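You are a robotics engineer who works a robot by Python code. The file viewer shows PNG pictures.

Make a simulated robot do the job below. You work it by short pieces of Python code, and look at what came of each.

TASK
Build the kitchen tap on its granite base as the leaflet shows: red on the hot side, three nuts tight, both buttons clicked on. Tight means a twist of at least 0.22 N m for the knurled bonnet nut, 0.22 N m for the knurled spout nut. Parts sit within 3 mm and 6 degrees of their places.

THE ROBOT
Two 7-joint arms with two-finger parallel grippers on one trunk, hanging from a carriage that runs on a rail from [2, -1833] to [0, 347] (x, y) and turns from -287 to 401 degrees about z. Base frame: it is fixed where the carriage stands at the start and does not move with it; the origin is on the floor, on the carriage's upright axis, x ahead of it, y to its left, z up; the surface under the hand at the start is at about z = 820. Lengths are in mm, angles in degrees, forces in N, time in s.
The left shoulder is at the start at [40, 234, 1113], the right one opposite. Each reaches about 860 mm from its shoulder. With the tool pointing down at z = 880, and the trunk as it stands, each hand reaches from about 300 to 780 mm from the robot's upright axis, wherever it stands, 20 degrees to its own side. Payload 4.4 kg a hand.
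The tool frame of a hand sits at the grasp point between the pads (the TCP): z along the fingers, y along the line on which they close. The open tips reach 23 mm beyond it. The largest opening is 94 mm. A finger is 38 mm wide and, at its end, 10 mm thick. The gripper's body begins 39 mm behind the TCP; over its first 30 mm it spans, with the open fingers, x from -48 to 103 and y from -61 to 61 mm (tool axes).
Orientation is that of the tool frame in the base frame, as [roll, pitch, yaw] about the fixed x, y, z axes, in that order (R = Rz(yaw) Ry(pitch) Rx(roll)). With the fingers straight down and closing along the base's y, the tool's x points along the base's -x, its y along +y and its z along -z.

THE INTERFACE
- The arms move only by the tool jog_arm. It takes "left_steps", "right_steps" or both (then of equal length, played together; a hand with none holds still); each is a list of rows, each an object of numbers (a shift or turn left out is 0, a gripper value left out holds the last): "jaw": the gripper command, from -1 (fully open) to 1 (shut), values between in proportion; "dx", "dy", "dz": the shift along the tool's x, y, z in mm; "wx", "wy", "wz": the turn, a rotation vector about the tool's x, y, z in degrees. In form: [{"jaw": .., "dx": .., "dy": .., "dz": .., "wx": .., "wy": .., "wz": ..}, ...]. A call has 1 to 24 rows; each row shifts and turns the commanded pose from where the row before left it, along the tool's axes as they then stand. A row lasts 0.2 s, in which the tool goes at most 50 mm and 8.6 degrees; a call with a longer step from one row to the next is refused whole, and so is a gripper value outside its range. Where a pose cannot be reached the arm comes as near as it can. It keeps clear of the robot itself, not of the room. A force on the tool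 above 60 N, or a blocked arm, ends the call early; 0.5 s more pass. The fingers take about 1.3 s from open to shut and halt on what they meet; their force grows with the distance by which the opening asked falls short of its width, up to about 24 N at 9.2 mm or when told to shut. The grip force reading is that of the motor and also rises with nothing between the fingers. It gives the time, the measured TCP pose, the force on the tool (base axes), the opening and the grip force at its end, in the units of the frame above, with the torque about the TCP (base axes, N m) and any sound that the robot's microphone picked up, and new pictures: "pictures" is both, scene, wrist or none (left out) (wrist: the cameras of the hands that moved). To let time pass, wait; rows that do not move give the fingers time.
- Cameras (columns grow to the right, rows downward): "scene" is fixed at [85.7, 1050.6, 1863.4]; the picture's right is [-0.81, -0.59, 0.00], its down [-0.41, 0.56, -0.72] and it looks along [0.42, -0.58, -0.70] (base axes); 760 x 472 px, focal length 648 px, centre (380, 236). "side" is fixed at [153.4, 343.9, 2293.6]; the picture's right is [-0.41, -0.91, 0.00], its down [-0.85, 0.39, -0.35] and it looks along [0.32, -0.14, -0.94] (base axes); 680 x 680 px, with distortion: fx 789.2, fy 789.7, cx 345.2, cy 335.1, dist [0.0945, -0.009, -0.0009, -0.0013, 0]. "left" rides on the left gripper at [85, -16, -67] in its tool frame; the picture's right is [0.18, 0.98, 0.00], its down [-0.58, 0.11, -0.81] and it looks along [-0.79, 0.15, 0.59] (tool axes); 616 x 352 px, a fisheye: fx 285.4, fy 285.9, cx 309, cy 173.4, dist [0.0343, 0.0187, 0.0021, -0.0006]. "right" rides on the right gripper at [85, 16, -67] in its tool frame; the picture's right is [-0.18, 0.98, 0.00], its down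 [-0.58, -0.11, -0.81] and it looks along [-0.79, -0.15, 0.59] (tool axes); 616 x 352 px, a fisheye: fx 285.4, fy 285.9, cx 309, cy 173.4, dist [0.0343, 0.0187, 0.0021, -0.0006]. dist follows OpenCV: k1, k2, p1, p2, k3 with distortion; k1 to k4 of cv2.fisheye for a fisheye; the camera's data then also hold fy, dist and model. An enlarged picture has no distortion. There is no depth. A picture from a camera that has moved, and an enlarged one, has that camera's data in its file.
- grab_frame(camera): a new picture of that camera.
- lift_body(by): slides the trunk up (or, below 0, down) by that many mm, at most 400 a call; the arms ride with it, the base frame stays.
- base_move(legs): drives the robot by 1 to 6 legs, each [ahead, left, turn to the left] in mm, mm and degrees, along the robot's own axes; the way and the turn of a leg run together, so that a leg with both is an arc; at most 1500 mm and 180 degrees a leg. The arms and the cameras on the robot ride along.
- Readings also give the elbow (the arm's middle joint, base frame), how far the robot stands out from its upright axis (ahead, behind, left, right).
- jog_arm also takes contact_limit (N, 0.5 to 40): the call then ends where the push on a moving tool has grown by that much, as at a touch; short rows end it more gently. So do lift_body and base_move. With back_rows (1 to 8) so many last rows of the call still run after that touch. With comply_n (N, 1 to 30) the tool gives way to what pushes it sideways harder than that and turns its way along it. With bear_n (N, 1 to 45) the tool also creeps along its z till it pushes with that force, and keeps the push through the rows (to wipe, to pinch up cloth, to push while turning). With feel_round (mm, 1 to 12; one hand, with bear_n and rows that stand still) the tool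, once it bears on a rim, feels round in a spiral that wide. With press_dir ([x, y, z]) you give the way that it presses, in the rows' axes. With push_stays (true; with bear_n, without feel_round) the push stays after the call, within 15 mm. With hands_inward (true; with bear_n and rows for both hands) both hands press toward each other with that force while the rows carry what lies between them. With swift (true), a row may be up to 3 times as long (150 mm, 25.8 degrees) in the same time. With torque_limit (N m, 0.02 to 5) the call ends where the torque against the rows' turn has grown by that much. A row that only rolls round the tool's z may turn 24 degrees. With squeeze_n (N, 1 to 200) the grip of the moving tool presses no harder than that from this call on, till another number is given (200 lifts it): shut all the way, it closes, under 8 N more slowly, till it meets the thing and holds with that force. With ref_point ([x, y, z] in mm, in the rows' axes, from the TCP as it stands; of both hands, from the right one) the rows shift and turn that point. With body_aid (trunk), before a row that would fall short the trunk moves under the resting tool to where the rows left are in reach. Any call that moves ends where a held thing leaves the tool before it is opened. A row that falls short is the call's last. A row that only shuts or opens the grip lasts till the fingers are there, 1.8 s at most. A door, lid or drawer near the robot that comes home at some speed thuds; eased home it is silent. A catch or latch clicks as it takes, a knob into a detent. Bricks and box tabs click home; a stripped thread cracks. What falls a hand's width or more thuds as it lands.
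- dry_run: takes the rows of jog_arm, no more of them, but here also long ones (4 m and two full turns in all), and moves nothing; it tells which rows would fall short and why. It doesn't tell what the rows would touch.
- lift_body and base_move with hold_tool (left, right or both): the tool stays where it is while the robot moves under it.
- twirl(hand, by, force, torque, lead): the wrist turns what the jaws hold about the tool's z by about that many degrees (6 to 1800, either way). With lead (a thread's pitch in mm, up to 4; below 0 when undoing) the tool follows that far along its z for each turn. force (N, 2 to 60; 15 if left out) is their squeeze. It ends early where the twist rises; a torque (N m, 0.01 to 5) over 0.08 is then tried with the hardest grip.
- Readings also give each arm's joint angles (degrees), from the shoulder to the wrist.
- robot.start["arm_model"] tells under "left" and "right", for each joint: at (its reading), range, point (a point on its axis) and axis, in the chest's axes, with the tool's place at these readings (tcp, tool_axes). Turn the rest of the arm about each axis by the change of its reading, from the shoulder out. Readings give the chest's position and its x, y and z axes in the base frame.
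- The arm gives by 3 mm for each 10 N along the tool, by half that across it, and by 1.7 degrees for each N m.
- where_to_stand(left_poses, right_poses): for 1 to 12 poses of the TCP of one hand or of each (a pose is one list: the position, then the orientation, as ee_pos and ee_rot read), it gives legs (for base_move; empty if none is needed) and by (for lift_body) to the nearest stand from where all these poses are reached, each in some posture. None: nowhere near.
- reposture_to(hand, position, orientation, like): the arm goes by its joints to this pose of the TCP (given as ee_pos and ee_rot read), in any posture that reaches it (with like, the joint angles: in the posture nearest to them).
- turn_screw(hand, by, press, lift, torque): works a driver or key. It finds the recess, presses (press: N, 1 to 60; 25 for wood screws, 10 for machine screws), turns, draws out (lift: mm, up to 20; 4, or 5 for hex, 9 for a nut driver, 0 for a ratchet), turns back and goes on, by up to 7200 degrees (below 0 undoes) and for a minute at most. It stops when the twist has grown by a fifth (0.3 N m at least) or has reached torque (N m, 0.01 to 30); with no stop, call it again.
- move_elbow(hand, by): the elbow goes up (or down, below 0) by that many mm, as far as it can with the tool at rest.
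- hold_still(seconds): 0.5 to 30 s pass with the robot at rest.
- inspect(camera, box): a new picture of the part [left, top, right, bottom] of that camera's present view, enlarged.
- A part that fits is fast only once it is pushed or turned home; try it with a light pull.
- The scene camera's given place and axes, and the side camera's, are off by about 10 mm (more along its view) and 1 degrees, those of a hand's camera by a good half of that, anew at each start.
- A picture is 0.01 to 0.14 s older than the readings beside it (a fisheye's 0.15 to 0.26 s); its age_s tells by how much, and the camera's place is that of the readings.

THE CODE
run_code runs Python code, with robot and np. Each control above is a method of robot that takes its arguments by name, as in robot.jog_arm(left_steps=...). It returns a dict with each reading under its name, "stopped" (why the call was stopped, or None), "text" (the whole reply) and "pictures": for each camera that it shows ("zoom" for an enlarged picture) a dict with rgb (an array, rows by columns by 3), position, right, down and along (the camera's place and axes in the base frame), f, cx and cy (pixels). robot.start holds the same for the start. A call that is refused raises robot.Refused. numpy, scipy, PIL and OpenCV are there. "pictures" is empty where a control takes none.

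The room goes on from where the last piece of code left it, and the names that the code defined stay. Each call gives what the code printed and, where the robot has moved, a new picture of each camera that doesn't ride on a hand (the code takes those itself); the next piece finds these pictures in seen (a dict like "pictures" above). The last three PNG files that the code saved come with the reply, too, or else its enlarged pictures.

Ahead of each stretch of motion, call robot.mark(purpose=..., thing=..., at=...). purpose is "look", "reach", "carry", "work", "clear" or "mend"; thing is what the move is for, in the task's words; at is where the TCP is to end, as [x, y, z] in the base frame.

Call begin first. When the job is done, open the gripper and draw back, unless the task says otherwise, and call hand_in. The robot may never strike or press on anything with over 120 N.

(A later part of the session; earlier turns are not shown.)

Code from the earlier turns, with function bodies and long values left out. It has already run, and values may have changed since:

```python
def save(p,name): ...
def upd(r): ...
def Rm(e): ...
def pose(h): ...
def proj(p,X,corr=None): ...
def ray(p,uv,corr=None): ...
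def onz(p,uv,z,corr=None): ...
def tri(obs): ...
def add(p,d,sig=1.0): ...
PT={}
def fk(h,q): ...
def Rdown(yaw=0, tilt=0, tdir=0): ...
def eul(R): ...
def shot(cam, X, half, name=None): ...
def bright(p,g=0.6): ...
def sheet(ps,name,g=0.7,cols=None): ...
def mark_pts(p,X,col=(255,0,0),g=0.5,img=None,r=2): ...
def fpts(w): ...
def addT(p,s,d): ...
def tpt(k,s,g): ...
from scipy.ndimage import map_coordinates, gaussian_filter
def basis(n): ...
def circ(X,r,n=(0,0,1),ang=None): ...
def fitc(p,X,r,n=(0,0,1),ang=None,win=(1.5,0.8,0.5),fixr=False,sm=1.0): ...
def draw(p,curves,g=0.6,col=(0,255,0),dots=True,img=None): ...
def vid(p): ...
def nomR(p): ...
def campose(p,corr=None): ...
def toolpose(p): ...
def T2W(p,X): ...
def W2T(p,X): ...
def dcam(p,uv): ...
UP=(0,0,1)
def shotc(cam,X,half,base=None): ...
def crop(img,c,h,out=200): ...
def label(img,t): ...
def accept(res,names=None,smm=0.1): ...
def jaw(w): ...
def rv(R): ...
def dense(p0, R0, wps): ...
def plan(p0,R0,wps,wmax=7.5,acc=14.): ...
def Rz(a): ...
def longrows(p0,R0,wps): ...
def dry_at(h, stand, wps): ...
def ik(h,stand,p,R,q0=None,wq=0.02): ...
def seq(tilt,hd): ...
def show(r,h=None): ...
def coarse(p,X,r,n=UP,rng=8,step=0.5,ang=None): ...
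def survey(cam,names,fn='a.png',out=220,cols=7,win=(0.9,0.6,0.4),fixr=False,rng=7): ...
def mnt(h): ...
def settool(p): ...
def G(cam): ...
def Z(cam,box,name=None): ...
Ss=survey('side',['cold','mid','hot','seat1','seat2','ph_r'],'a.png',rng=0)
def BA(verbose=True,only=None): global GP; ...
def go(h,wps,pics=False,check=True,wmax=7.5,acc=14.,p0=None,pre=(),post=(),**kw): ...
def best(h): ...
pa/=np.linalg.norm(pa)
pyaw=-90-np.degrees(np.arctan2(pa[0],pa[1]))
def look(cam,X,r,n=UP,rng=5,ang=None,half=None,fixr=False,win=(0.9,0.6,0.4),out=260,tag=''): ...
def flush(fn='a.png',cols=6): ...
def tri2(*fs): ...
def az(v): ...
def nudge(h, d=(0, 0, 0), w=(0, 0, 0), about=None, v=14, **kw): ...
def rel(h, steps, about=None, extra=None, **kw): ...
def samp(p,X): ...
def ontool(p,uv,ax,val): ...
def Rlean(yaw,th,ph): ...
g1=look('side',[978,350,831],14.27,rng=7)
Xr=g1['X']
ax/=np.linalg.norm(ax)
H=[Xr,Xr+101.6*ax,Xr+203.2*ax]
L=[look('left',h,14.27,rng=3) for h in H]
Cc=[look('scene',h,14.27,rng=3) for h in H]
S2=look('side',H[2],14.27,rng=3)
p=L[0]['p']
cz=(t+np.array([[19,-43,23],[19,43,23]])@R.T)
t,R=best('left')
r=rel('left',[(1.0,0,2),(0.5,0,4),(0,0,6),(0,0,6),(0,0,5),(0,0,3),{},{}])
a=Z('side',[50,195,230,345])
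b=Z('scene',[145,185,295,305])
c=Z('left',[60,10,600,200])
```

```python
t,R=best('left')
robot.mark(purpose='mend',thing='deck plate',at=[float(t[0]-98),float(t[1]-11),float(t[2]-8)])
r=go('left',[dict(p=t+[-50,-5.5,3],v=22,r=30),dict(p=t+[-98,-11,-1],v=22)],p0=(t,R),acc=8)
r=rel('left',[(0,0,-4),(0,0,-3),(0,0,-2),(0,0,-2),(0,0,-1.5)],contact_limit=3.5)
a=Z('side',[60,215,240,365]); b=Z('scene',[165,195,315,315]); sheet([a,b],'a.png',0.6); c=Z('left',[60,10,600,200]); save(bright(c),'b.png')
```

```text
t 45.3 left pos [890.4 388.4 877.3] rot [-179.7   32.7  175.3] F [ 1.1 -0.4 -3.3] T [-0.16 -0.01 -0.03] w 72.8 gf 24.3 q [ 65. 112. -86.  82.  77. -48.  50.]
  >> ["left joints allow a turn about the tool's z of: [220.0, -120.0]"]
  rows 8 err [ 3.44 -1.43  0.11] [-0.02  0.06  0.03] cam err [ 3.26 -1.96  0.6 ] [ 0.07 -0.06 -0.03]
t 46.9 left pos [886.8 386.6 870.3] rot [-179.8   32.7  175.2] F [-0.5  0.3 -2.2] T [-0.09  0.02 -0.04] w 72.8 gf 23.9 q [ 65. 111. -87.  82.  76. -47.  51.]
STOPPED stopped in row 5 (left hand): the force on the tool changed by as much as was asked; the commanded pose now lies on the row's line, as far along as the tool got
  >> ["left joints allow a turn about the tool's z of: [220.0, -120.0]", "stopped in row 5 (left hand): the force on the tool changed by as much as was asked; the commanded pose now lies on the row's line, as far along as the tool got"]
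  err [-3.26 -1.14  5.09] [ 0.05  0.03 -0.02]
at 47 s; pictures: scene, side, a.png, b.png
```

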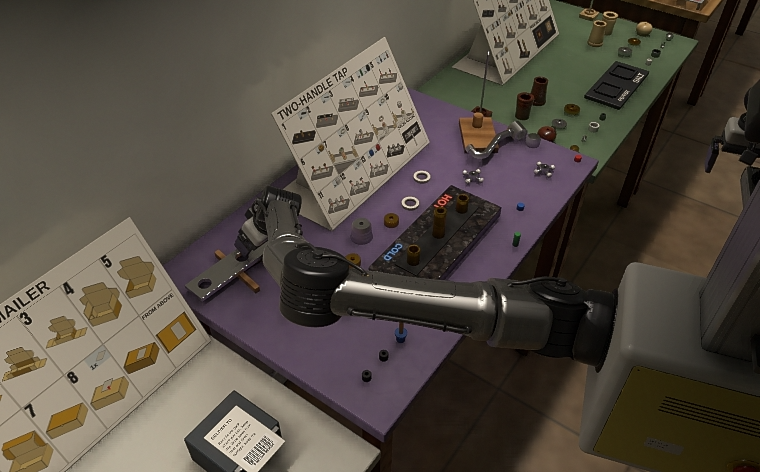

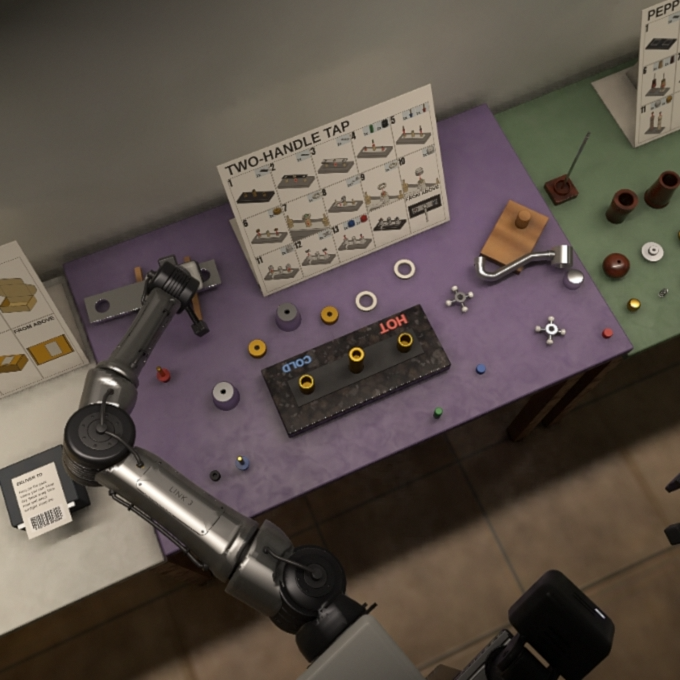

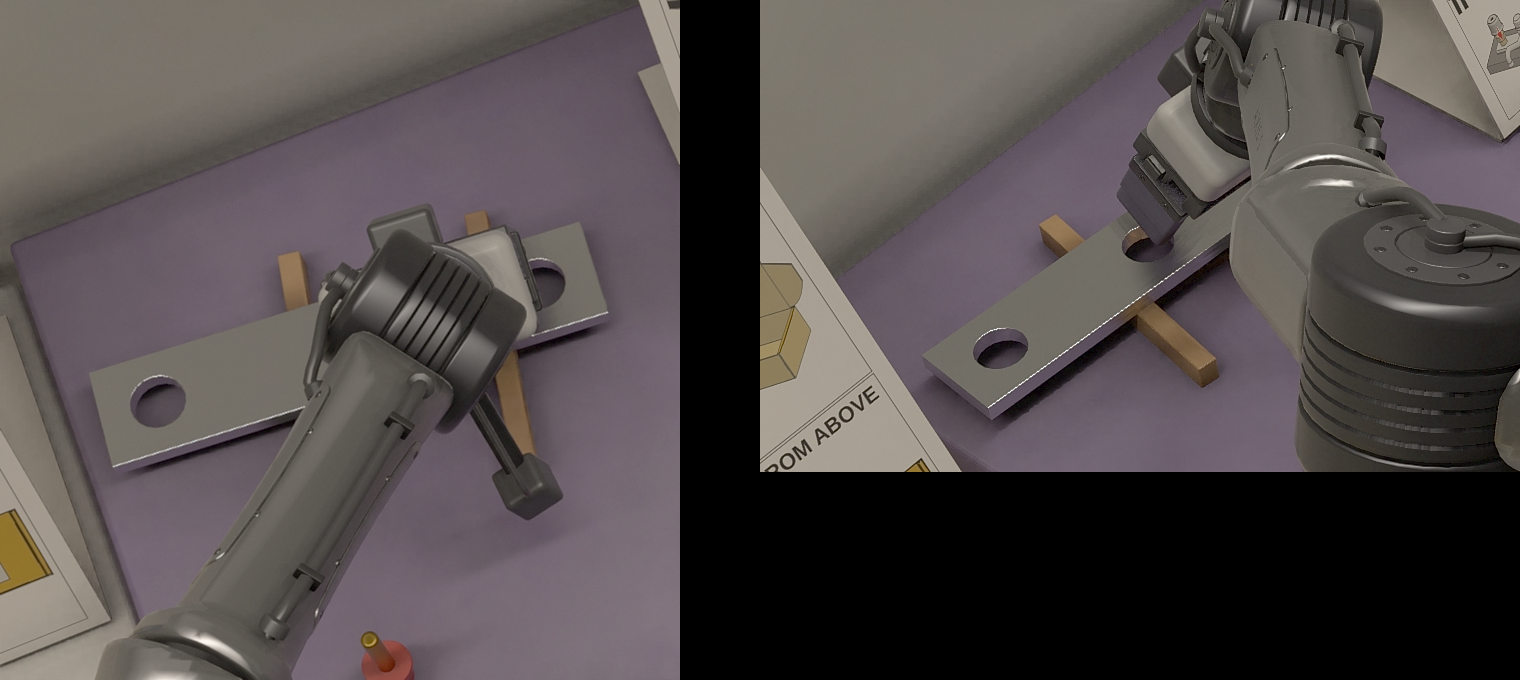

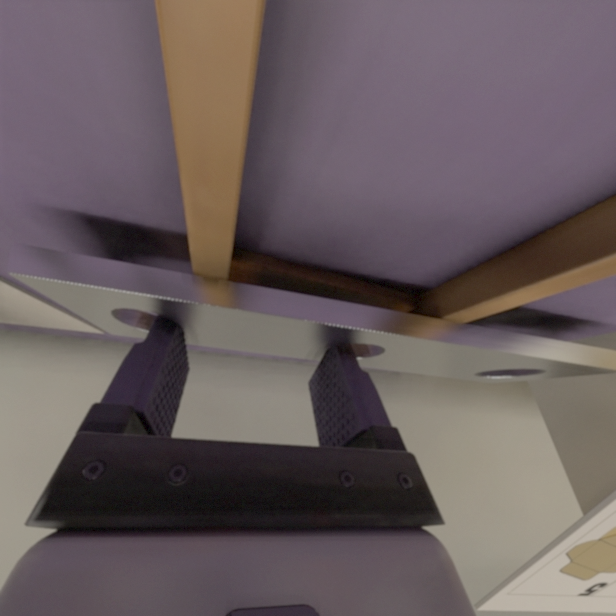

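```python
g2=look('scene',[897,538,846],14.27,rng=6); g1=look('side',[897,538,846],14.27,rng=6); X2,e=tri2(g1,g2); print(X2,e); flush('b.png')
gp_=X2-(101.6+47)*ax; print(gp_)
robot.mark(purpose='reach',thing='deck plate',at=[float(gp_[0]),float(gp_[1]),861])
r=show(robot.jog_arm(left_steps=[{'jaw':jaw(84)}]),'left')
t,R=best('left'); pyw=az(ax)-180
r=go('left',[dict(p=t+[0,0,22],v=16,r=12),dict(p=[gp_[0],gp_[1],908],R=Rdown(-45,14,-4),v=30,r=20),dict(p=[gp_[0],gp_[1],888],R=Rdown(pyw),w=76,v=25)],p0=(t,R),post=[{},{}])
a=Z('side',[60,215,240,365]); b=Z('scene',[165,195,315,315]); sheet([a,b],'a.png',0.6); save(bright(G('left')),'c.png')
```

```text
[899.14 538.44 845.77] [0.04 0.04]
[887.08 390.33 845.77]
t 47.7 left pos [887.2 386.1 870.2] rot [-179.8   32.7  175.2] F [ 0.  -0.1 -0.6] T [-0.02  0.03 -0.02] w 83.7 gf 0.0 q [ 65. 111. -87.  82.  76. -47.  51.]
  >> ["left joints allow a turn about the tool's z of: [220.0, -120.0]"]
t 51.3 left pos [888.4 393.6 888.2] rot [-179.9   -0.2   85.4] F [0.2 0.1 0.3] T [-0.02 -0.03 -0.02] w 75.8 gf 0.2 q [ 64.  99. -75.  54. 100. -84. -68.]
  >> ["left joints allow a turn about the tool's z of: [100.0, -240.0]"]
  rows 18 err [1.32 3.27 0.2 ] [0.21 0.08 0.06] cam err [ 1.22  0.89 -0.07] [0.04 0.06 0.01]
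at 51 s; pictures: scene, side, b.png, a.png, c.png
```

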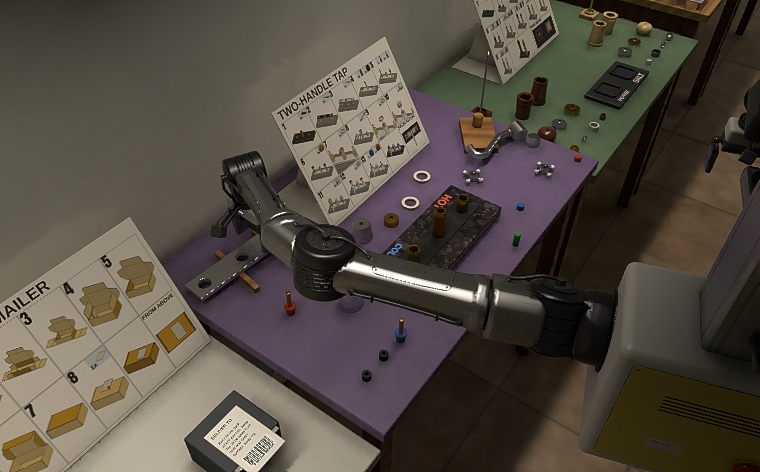

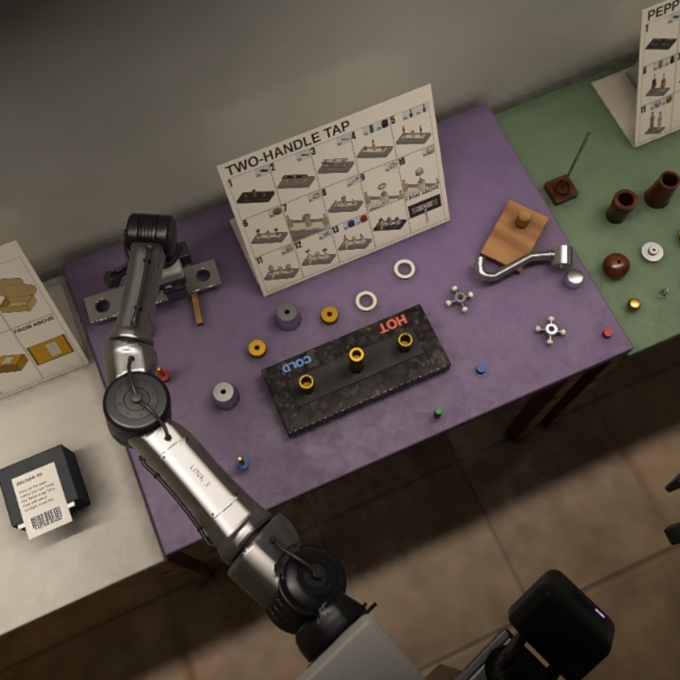

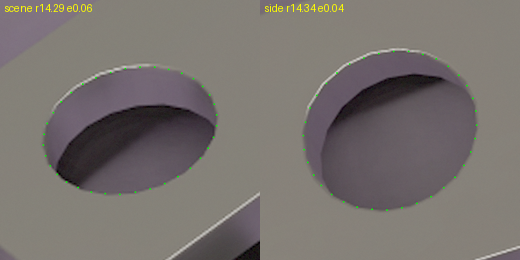

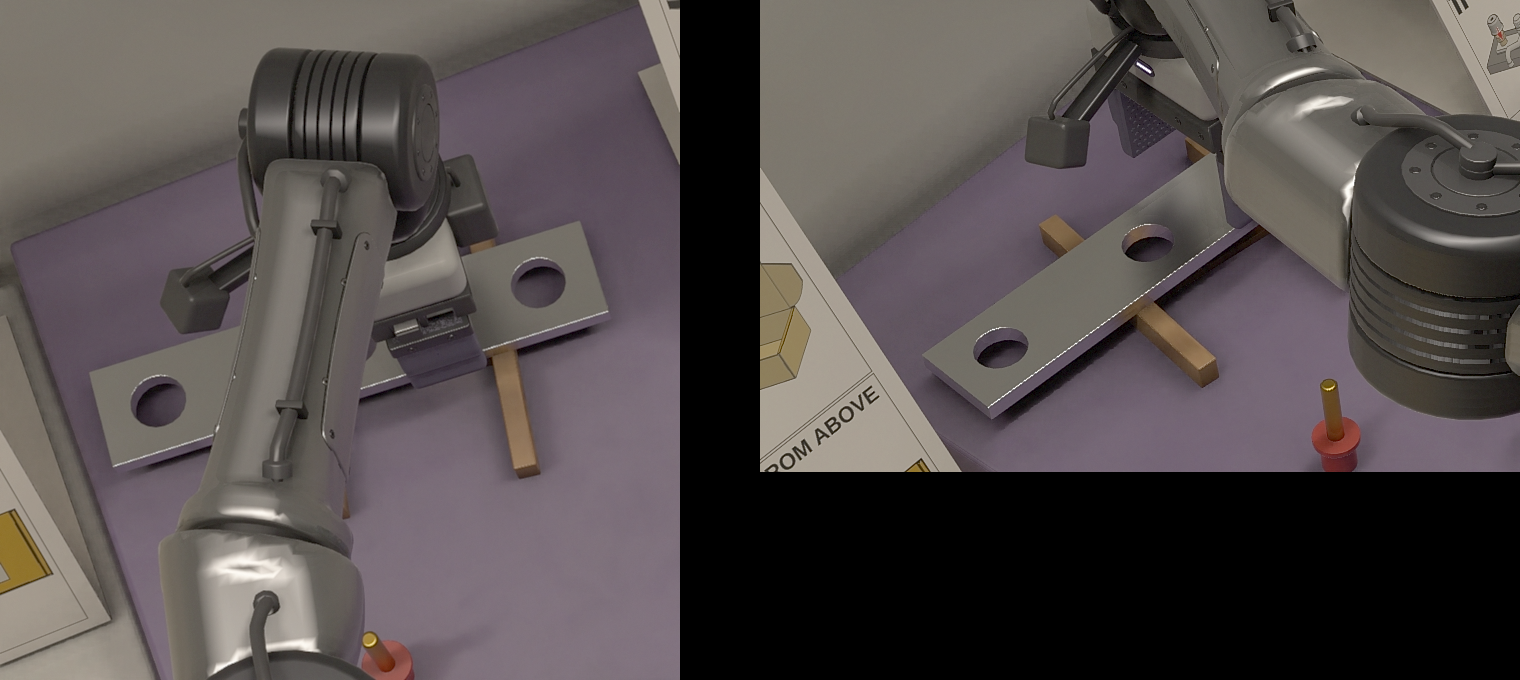

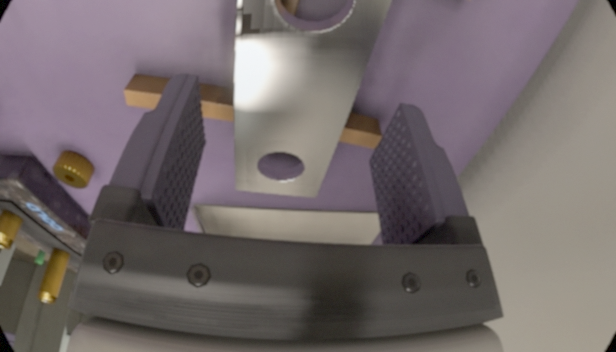

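```python
g1=look('side',X2,14.27,rng=2); g2=look('scene',X2,14.27,rng=2); X2,e=tri2(g1,g2)
g3=look('side',X2-203.2*ax,14.27,rng=2); g4=look('left',X2-203.2*ax,14.27,rng=3); g5=look('left',PT['nutA'],5.43,rng=2); flush()
print(X2,g3['X'],g4['X'],g4['r'],g5['X']-PT['nutA'])
ax=X2-g3['X']; ax[2]=0; ax/=np.linalg.norm(ax); gp_=(X2+g3['X'])/2-47*ax; gp_[2]=X2[2]-8+23; pyw=az(ax)-180; print(gp_,pyw)
q=g4['p']['tool']; t0=q[0]+(g3['X']-g4['X']); print(q[0],t0,pose('left')[0])
r=go('left',[dict(p=gp_,R=Rdown(pyw),v=12)],p0=(t0,q[1]),contact_limit=3)
g4=look('left',g3['X'],14.27,rng=3); flush('b.png'); print(W2T(g4['p'],g4['X']),g4['r'],g4['X']-g3['X'])
```

```text
[899.28 538.21 845.83] [882.76 335.73 845.83] [882.73 335.47 845.83] 14.389605186091796 [1.51 1.28 0.  ]
[887.2  390.12 860.83] -94.66369169833447
[888.3  391.23 887.93] [888.32 391.48 887.93] [888.4 393.6 888.2]
t 53.4 left pos [886.  391.4 859.3] rot [-179.9   -0.2   85.4] F [1. 0. 0.] T [ 0.04 -0.01 -0.03] w 75.8 gf 0.1 q [ 62.  99. -79.  54. 103. -79. -68.]
  >> ["left joints allow a turn about the tool's z of: [100.0, -240.0]"]
  rows 4 err [-1.2   1.28 -1.53] [0.21 0.08 0.06] cam err [-2.22  0.48 -0.37] [0.01 0.12 0.06]
[-55.43   0.12  14.64] 14.409183144764812 [-2.14 -0.39  0.  ]
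at 53 s; pictures: scene, side, a.png, b.png
```

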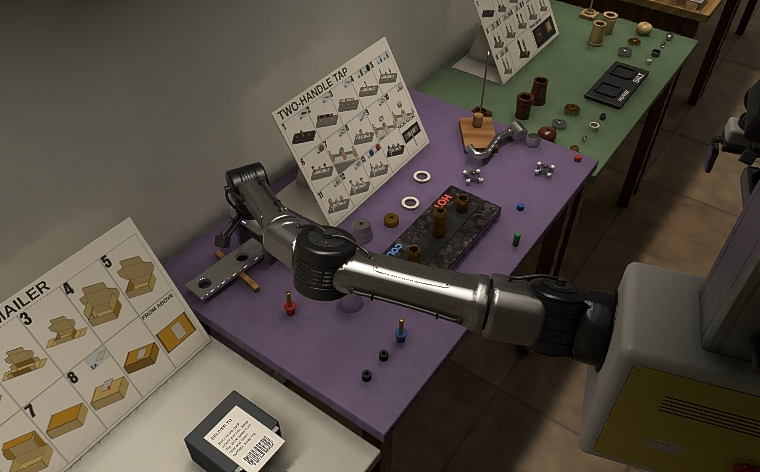

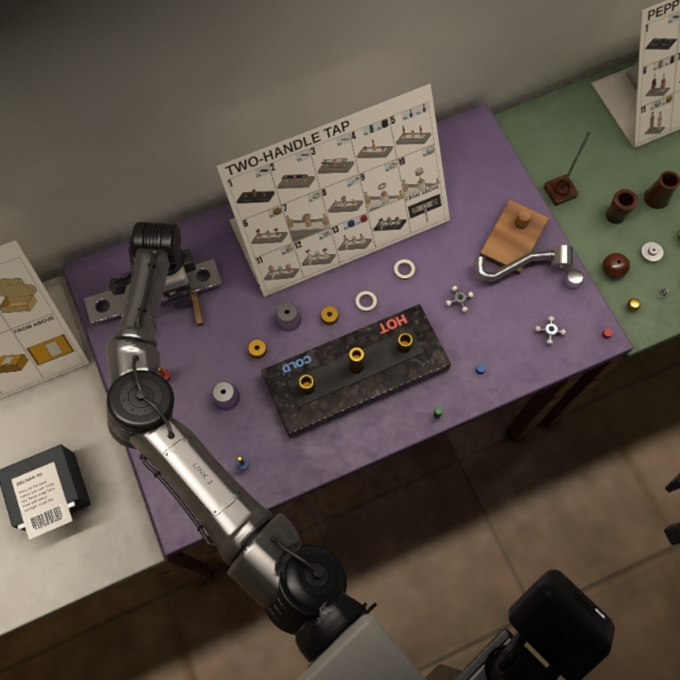

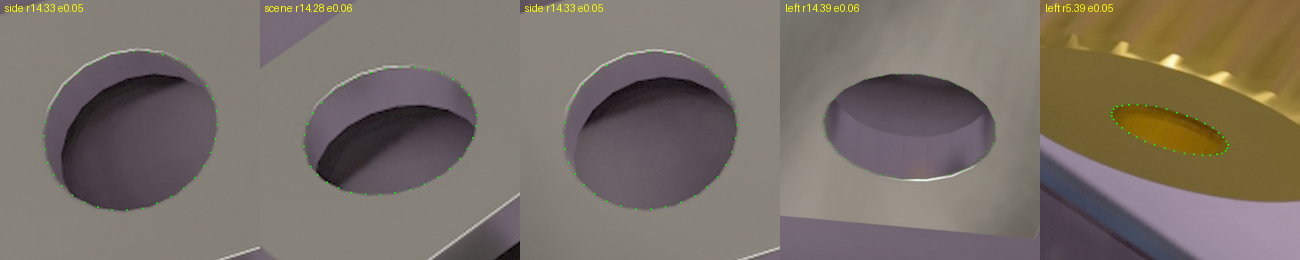

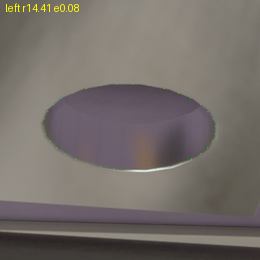

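```python
r=show(robot.jog_arm(left_steps=[{'jaw':1}],squeeze_n=200),'left')
assert 50<r['left_grip_width']<58
t=np.array([887.15,391.0,860.3]); R=best('left')[1]
tg=PT['mid']-46.2*pa; tg[2]=960
robot.mark(purpose='carry',thing='deck plate',at=[float(tg[0]),float(tg[1]),878])
r=go('left',[dict(p=t+[-10,0,65],v=20,r=35),dict(p=[700,350,975],R=Rdown(-92),v=42,r=80),dict(p=tg,R=Rdown(pyaw),v=42)],p0=(t,R),acc=11,post=[{},{}])
save(bright(G('left')),'a.png')
```

```text
t 54.6 left pos [886.1 391.5 859.3] rot [180.   -0.2  85.4] F [-0.3 -0.4 -0.1] T [ 0.01  0.   -0.04] w 55.7 gf 24.0 q [ 62.  99. -79.  54. 103. -79. -68.]
  >> ["left joints allow a turn about the tool's z of: [100.0, -240.0]"]
t 58.7 left pos [577.2  89.3 959.6] rot [-179.9    0.    89.9] F [ 0.5 -0.7 -3.5] T [-0.19 -0.02 -0.03] w 55.7 gf 23.5 q [  66.   81.  -53.  111.   91. -103.   11.]
  >> ["left joints allow a turn about the tool's z of: [180.0, -160.0]"]
  rows 20 err [-2.61 -0.01 -0.4 ] [-0.    0.1  -0.24] cam err [-2.8  -0.55 -1.31] [-0.09  0.16 -0.27]
at 59 s; pictures: scene, side, a.png
```

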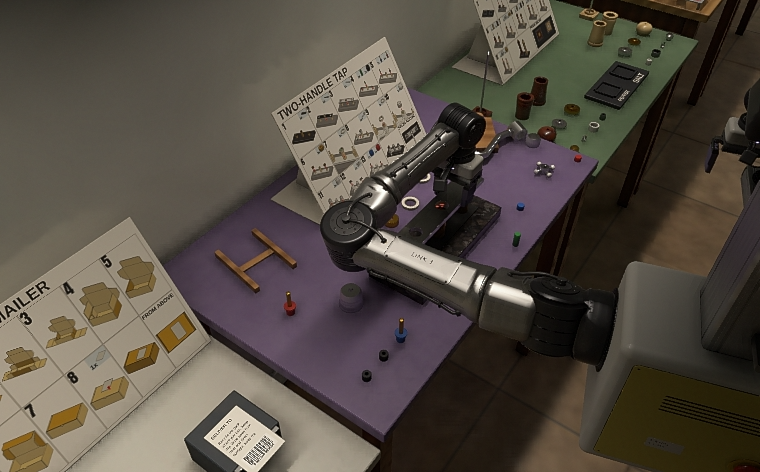

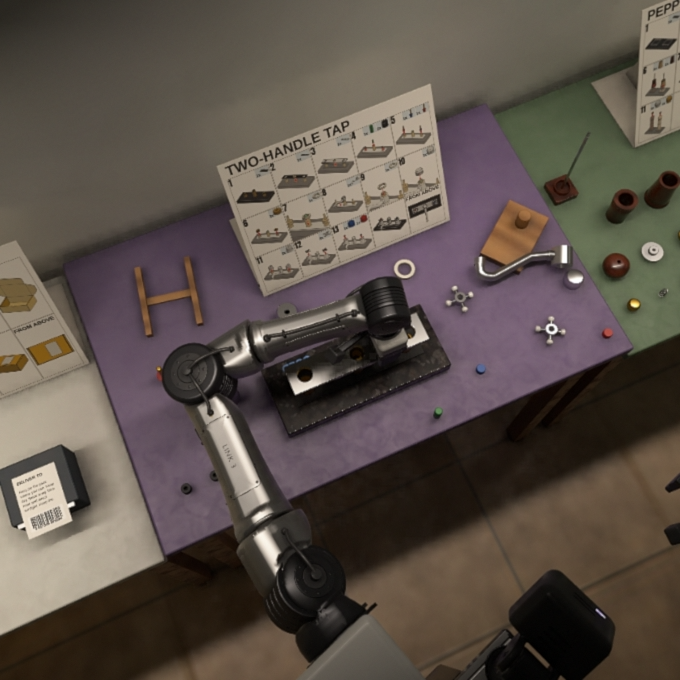

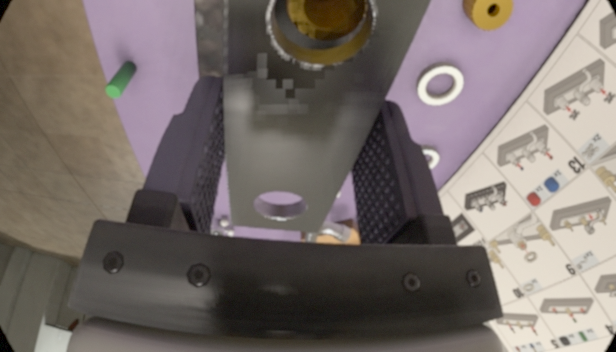

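```python
def holes(z,dx=0,rng=4):
    P=[PT[k].copy() for k in('hot','mid','cold')]
    for p in P: p[2]=z; p[0]+=dx
    S=[look('side',p,14.27,rng=rng) for p in P]; Cm=look('scene',P[1],14.27,rng=rng); Lh=look('left',P[0],14.27,rng=rng); flush()
    for f in S+[Cm,Lh]: print(f['p']['cam'],f['X'],round(f['r'],2),round(f['e'],2))
    print('mid tri',tri2(S[1],Cm)); return S,Cm,Lh
S,Cm,Lh=holes(944.5,-2.5)
```

```text
side [576.12  34.92 944.5 ] 14.47 0.08
side [577.03 136.68 944.5 ] 14.53 0.11
side [577.04 238.28 944.5 ] 14.7 0.09
scene [577.04 136.01 944.5 ] 14.61 0.07
left [576.51  34.5  944.5 ] 14.43 0.07
mid tri (array([576.71, 136.79, 945.28]), array([0.08, 0.08]))
at 59 s; pictures: a.png
```

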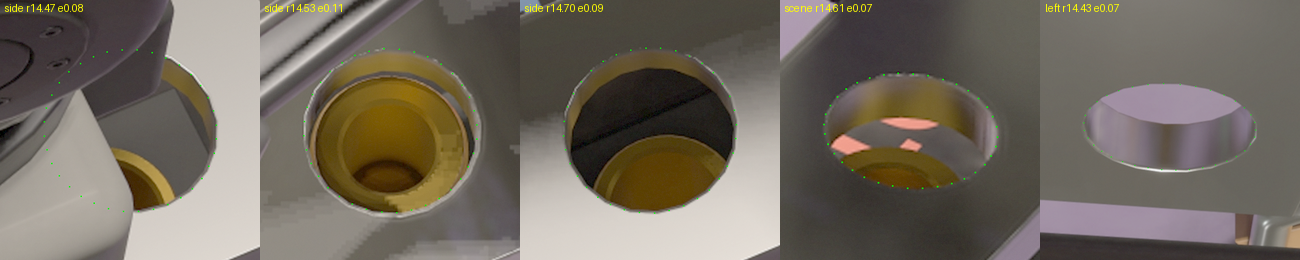

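```python
r=rel('left',[((3.1,-1.25,-5.5),(0,0,0.3)),{},{}],about=[576.7,136.8,945])
S,Cm,Lh=holes(939.8,0,3)
```

```text
t 59.6 left pos [580.6  87.6 952.9] rot [180.   -0.2  90.5] F [ 0.4  0.  -3.7] T [-0.16 -0.01  0.  ] w 55.7 gf 23.9 q [  65.   81.  -53.  110.   90. -103.   11.]
  >> ["left joints allow a turn about the tool's z of: [180.0, -160.0]"]
  err [ 0.65 -0.23 -0.9 ] [ 0.23 -0.16  0.28]
side [579.85  33.5  939.8 ] 14.41 0.06
side [579.79 135.18 939.8 ] 14.32 0.08
side [579.31 236.67 939.8 ] 14.73 0.08
scene [579.89 135.05 939.8 ] 14.59 0.08
left [581.42  35.74 939.8 ] 14.42 0.06
mid tri (array([579.77, 135.21, 939.96]), array([0.03, 0.03]))
at 60 s; pictures: scene, side, a.png
```

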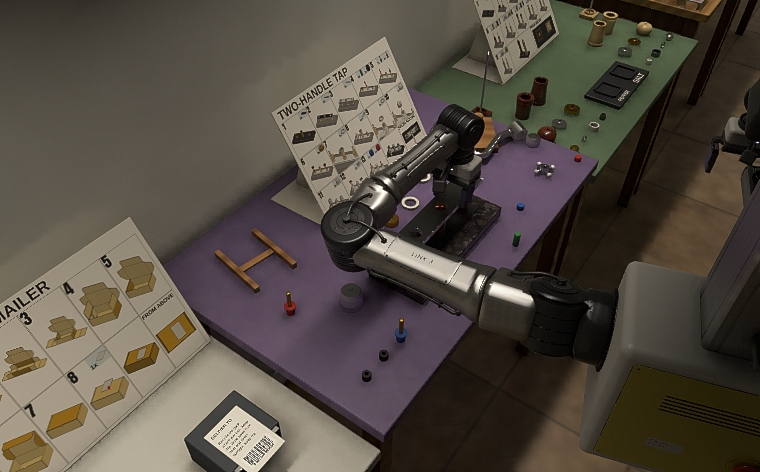

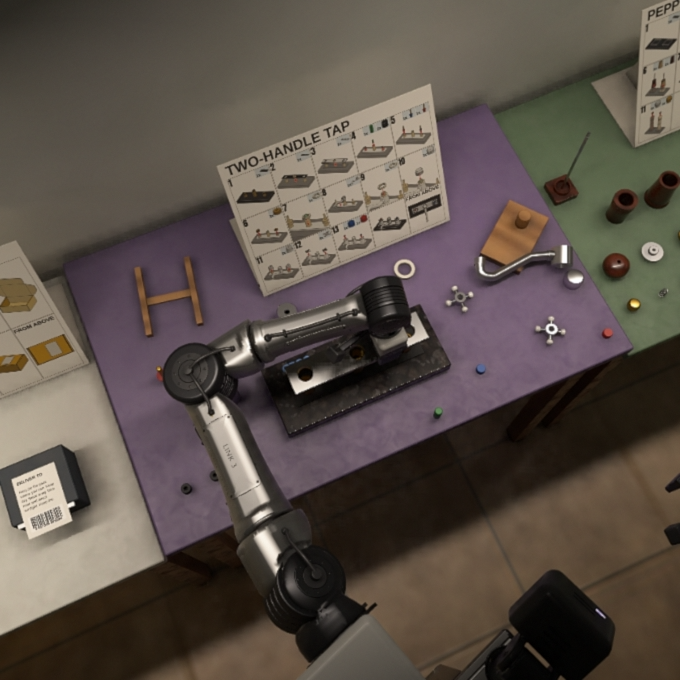

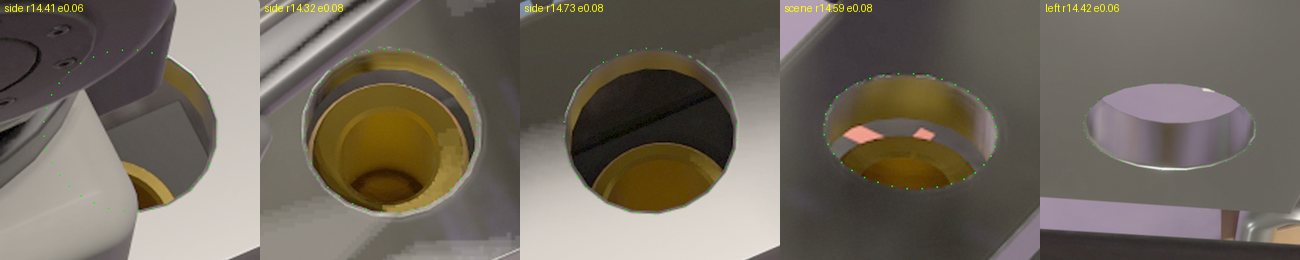

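```python
r=rel('left',[(0,0.1,-3),(0,0,-5)]+[(0,0,-10)]*6+[(0,0,-5),(0,0,-3),(0,0,-2),(0,0,-1.5)],contact_limit=6)
b=shot('scene',[580,90,880],70); c=shot('side',[580,140,870],140); sheet([b,c],'a.png',0.6); save(bright(G('left')),'b.png')
```

```text
t 63.0 left pos [581.7  88.6 891.6] rot [-179.9   -0.2   90.3] F [-2.1  0.6 -2.5] T [-0.13  0.06 -0.03] w 55.7 gf 24.2 q [ 58.  81. -56. 111.  87. -94.  10.]
STOPPED stopped in row 9 (left hand): the force on the tool changed by as much as was asked; the commanded pose now lies on the row's line, as far along as the tool got
  >> ["left joints allow a turn about the tool's z of: [180.0, -160.0]", "stopped in row 9 (left hand): the force on the tool changed by as much as was asked; the commanded pose now lies on the row's line, as far along as the tool got"]
  err [ 0.8   0.03 18.42] [-0.03  0.13 -0.2 ]
at 63 s; pictures: scene, side, a.png, b.png
```

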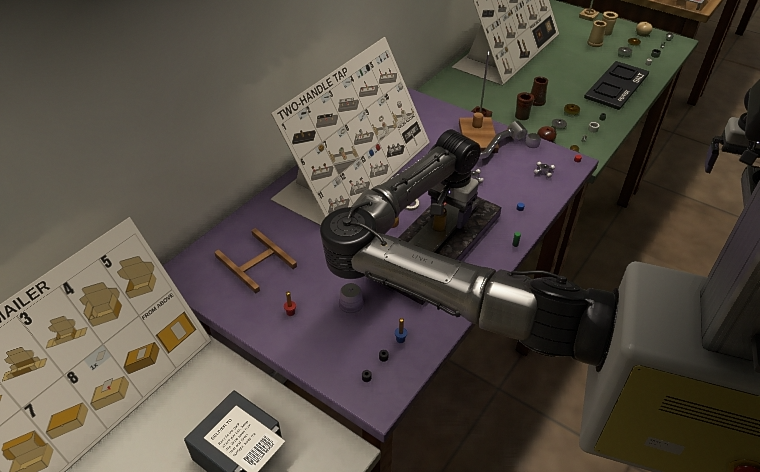

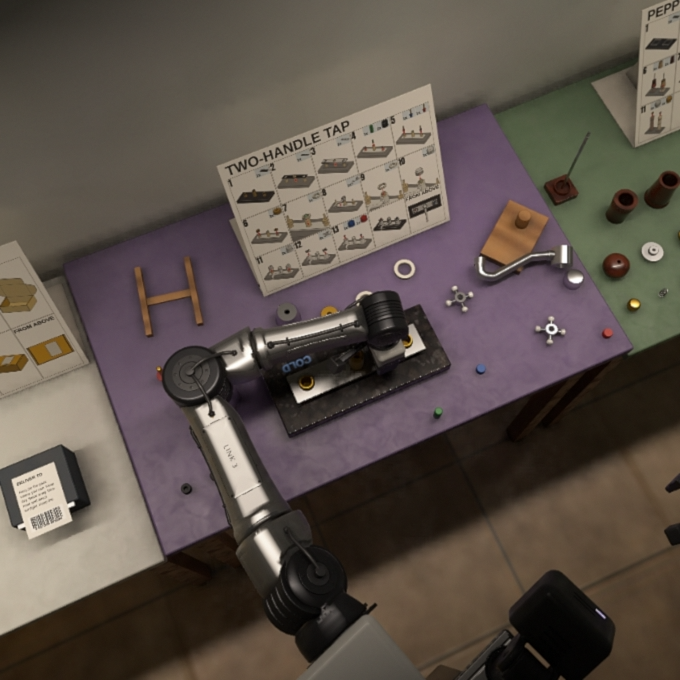

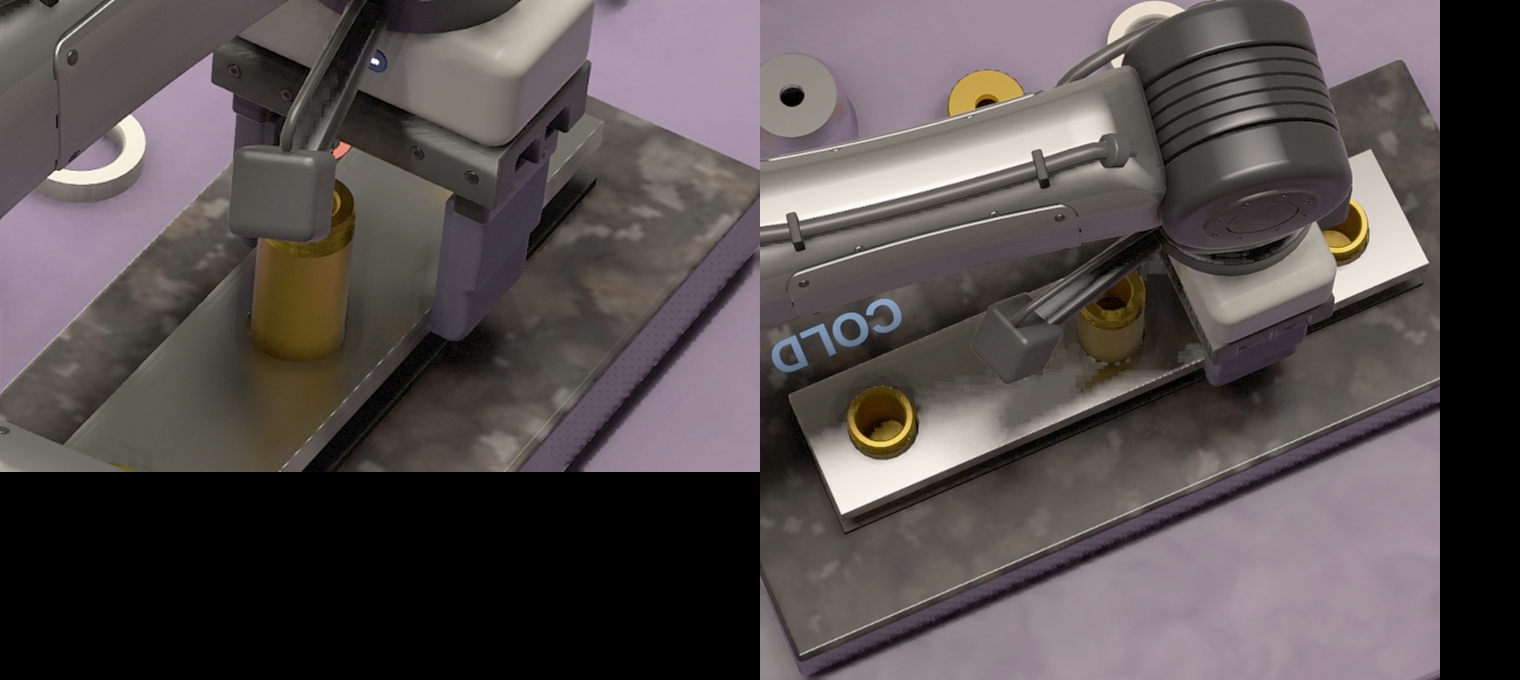

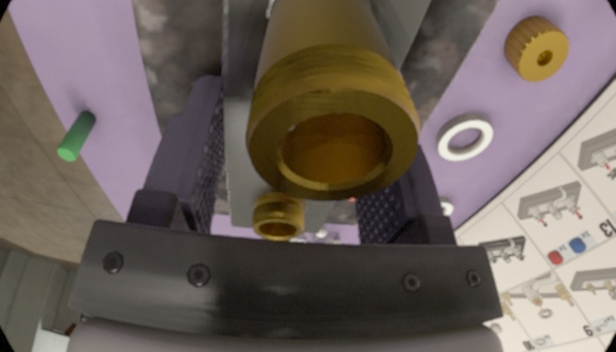

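```python
r=rel('left',[(-1.1,0.1,-1),(0,0,-5),(0,0,-4),(0,0,-3),(0,0,-2),(0,0,-2),(0,0,-1.5)],contact_limit=7)
b=shot('scene',[580,90,880],70); c=shot('side',[580,140,870],140); sheet([b,c],'a.png',0.6)
```

```text
t 64.8 left pos [579.7  88.9 879.7] rot [-180.    -0.5   90.5] F [ 0.2  0.  -1.8] T [-0.02  0.01 -0.04] w 55.7 gf 24.2 q [ 57.  81. -57. 111.  86. -93.  11.]
STOPPED stopped in row 6 (left hand): the force on the tool changed by as much as was asked; the commanded pose now lies on the row's line, as far along as the tool got
  >> ["left joints allow a turn about the tool's z of: [180.0, -160.0]", "stopped in row 6 (left hand): the force on the tool changed by as much as was asked; the commanded pose now lies on the row's line, as far along as the tool got"]
  err [-0.86  0.58  7.03] [ 0.37 -0.08  0.17]
at 65 s; pictures: scene, side, a.png
```

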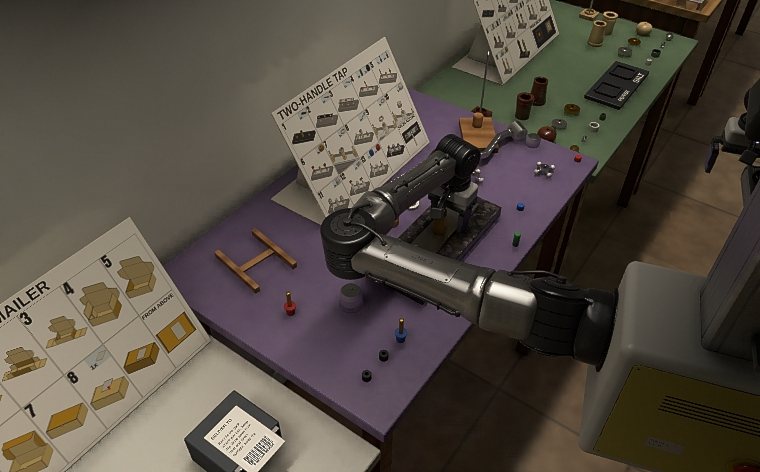

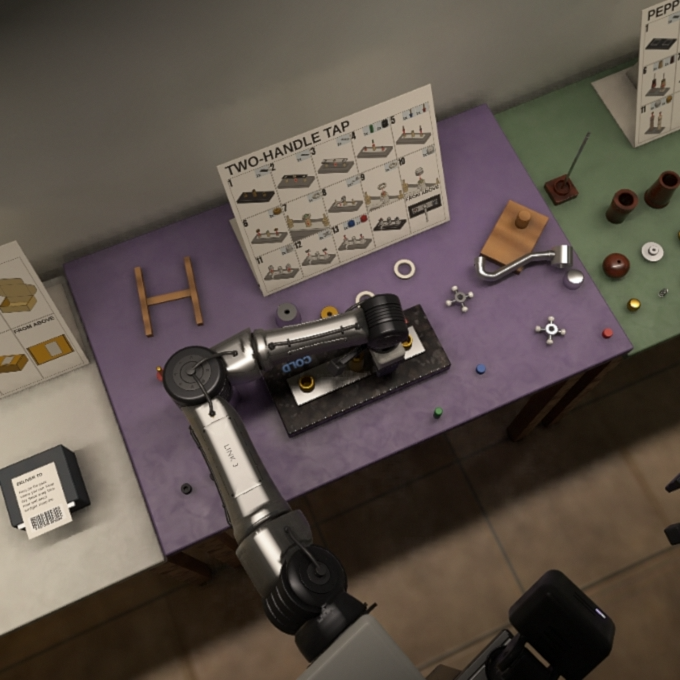

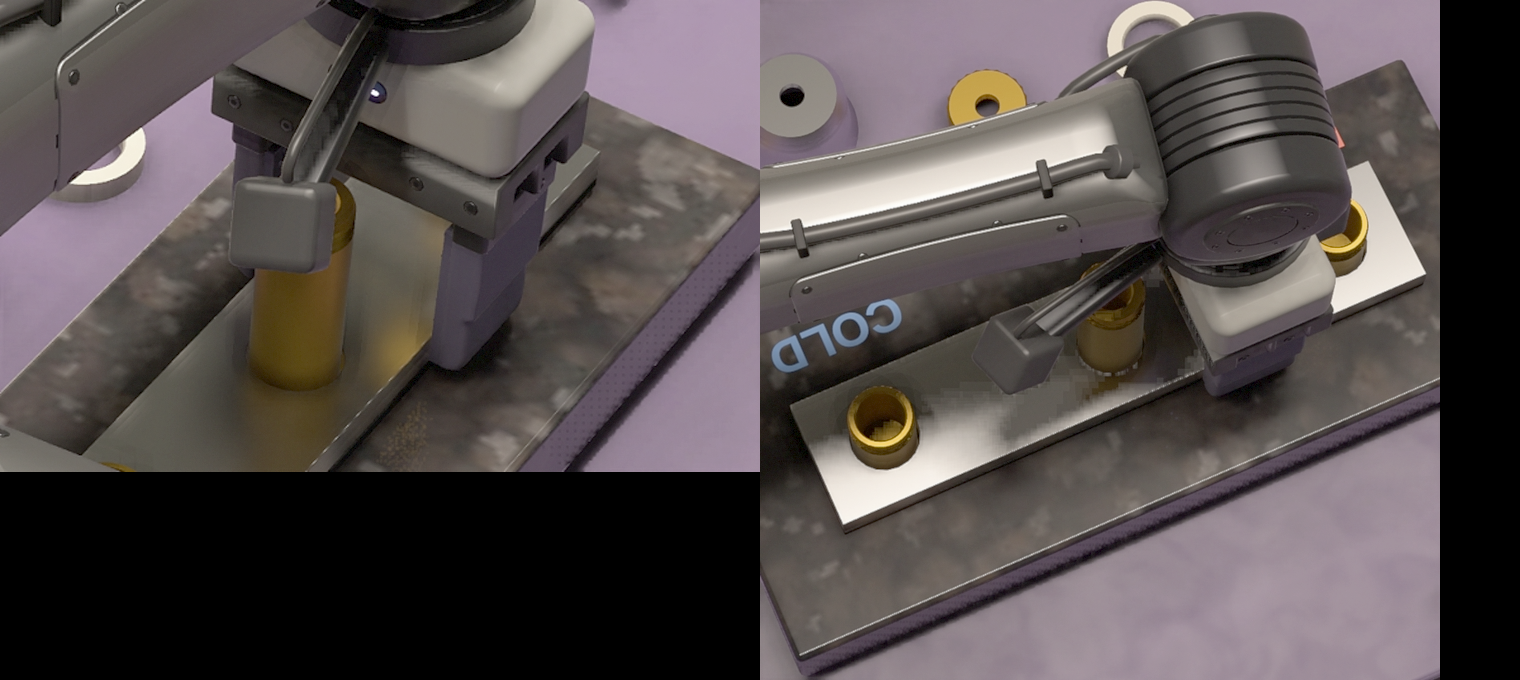

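```python
robot.mark(purpose='clear',thing='deck plate',at=[580,89,935])
r=show(robot.jog_arm(left_steps=[{'jaw':jaw(68)}]),'left')
t,R=best('left')
robot.mark(purpose='reach',thing='green diverter',at=[438,31,865])
r=go('left',[dict(p=t+[0,0,62],v=30,r=25),dict(p=[470,42,935],R=Rdown(-78),w=40,v=42,r=35),dict(p=[438,31,893],R=Rdown(-75),v=30)],p0=(t,R),post=[{},{}])
b=shot('scene',[560,90,860],90); c=shot('side',[580,140,870],140); sheet([b,c],'a.png',0.6); save(bright(G('left')),'b.png')
```

```text
t 65.5 left pos [579.9  87.1 880.1] rot [179.7  -0.1  90.4] F [-0.1  0.3  0.5] T [-0.01  0.03 -0.03] w 67.6 gf 0.1 q [ 57.  81. -57. 111.  86. -92.  11.]
  >> ["left joints allow a turn about the tool's z of: [180.0, -160.0]"]
t 67.8 left pos [438.2  31.2 891.5] rot [-179.9   -0.2  105.1] F [-0.5 -0.3 -0.5] T [ 0.    0.   -0.02] w 39.6 gf 0.0 q [  61.   64.  -57.  121.   83. -102.   50.]
  >> ["left joints allow a turn about the tool's z of: [220.0, -120.0]"]
  rows 11 err [ 0.2  0.2 -1.5] [0.17 0.15 0.1 ] cam err [ 0.64 -0.52 -2.04] [0.16 0.2  0.09]
at 68 s; pictures: scene, side, a.png, b.png
```

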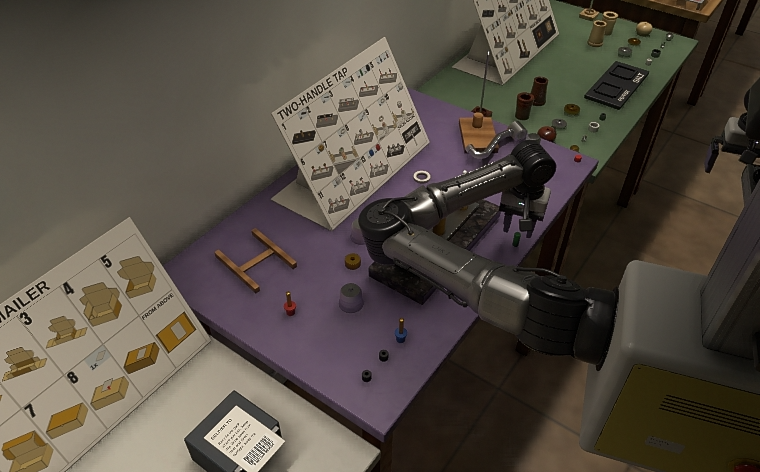

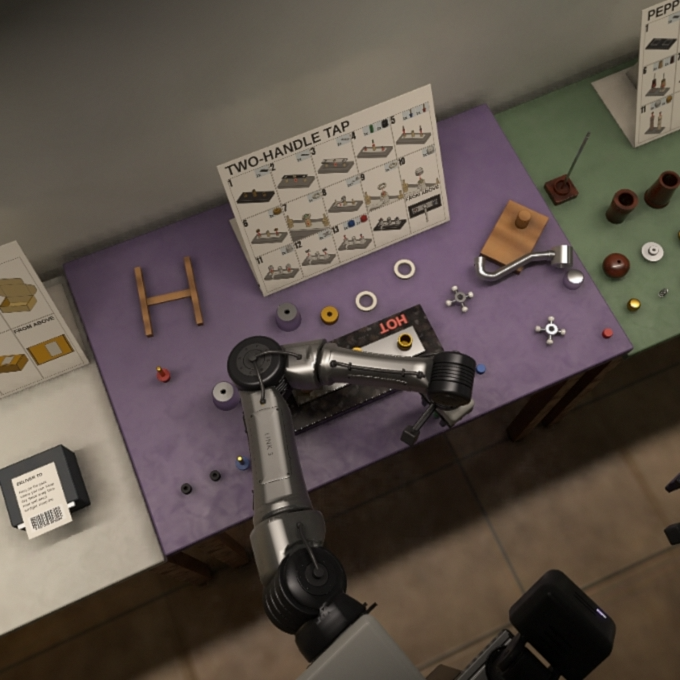

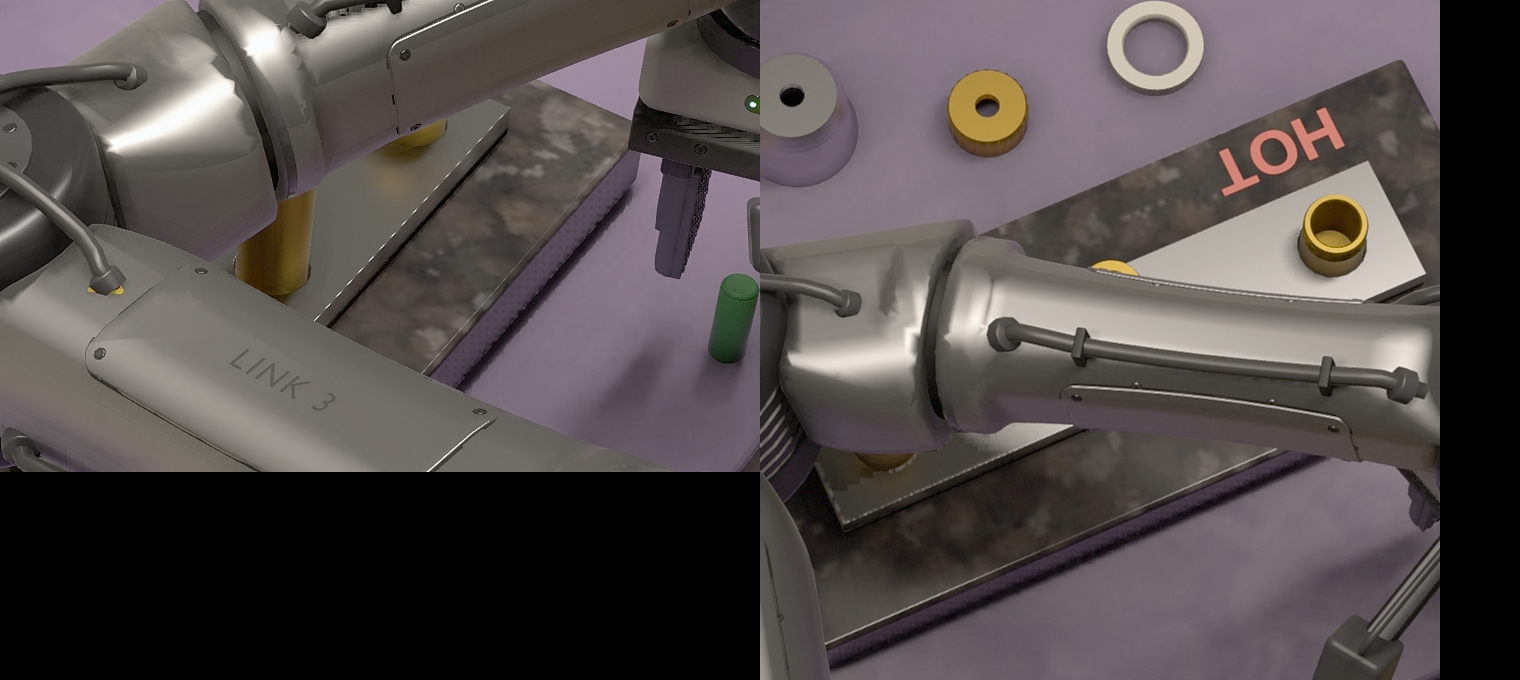

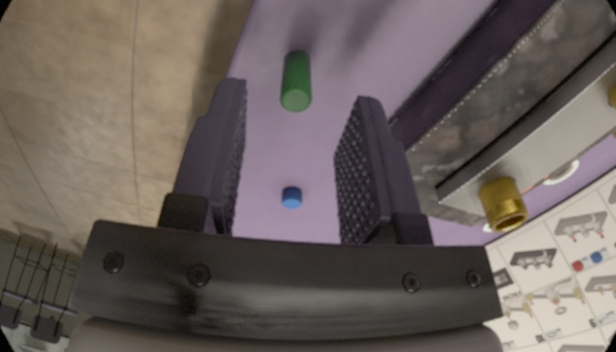

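```python
def zfit(p,X,r,z0,z1,ang,step=0.25):
    # best height for a circle of radius r on the axis through X
    f=np.stack([gaussian_filter((p['rgb'][...,k]/255.)**0.6,1.2) for k in range(3)],-1); gy,gx=np.gradient(f,axis=(0,1)); ang=np.asarray(ang); out=[]
    for z in np.arange(z0,z1,step):
        c=[X[0],X[1],z]; uv=proj(p,circ(c,r,UP,ang)); tn=proj(p,circ(c,r,UP,ang+1))-uv; nr=np.c_[tn[:,1],-tn[:,0]]; nr/=np.linalg.norm(nr,axis=1,keepdims=True)
        u=np.clip(np.round(uv[:,0]-.5).astype(int),0,f.shape[1]-1); v=np.clip(np.round(uv[:,1]-.5).astype(int),0,f.shape[0]-1)
        out.append((np.linalg.norm(gx[v,u]*nr[:,0,None]+gy[v,u]*nr[:,1,None],axis=-1).mean(),z))
    return max(out)[1]
far=np.arange(-50,20,4)
print('mid floor',zfit(Ss['mid'][0],PT['mid'],7.95,880,920,far),'cold floor',zfit(Ss['cold'][0],PT['cold'],9.95,845,885,far))
fg=look('left',PT['green'],5.5,rng=3); fs=look('scene',PT['green'],5.5,rng=3); fb=look('left',PT['bbtn'],7.97,rng=3); fh=look('left',PT['hot'],10.7,rng=2)
flush(); print(fg['X'],fg['r'],fs['X'],fs['r'],tri2(fg,fs),fb['X']-PT['bbtn'],fb['r'],fh['X']-PT['hot'],fh['r'])
a=shotc('left',PT['green']-[0,0,15],26); b=shotc('scene',PT['green']-[0,0,15],26)
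Xg=tri2(fg,fs)[0]
cs=[circ(Xg,5.5),circ(Xg-[0,0,1],6.5),circ([Xg[0],Xg[1],822],6.5)]
sheet([draw(a,cs),draw(b,cs)],'b.png',1)
```

```text
mid floor 897.5 cold floor 856.75
[438.79  28.87 852.94] 5.698369045726419 [437.68  27.31 852.94] 6.7856657492680945 (array([436.27,  33.33, 858.89]), array([0.65, 0.65])) [-0.36  3.47  0.  ] 7.852040584173568 [-2.35  2.36  0.  ] 11.39836065535511
at 68 s; pictures: a.png, b.png
```

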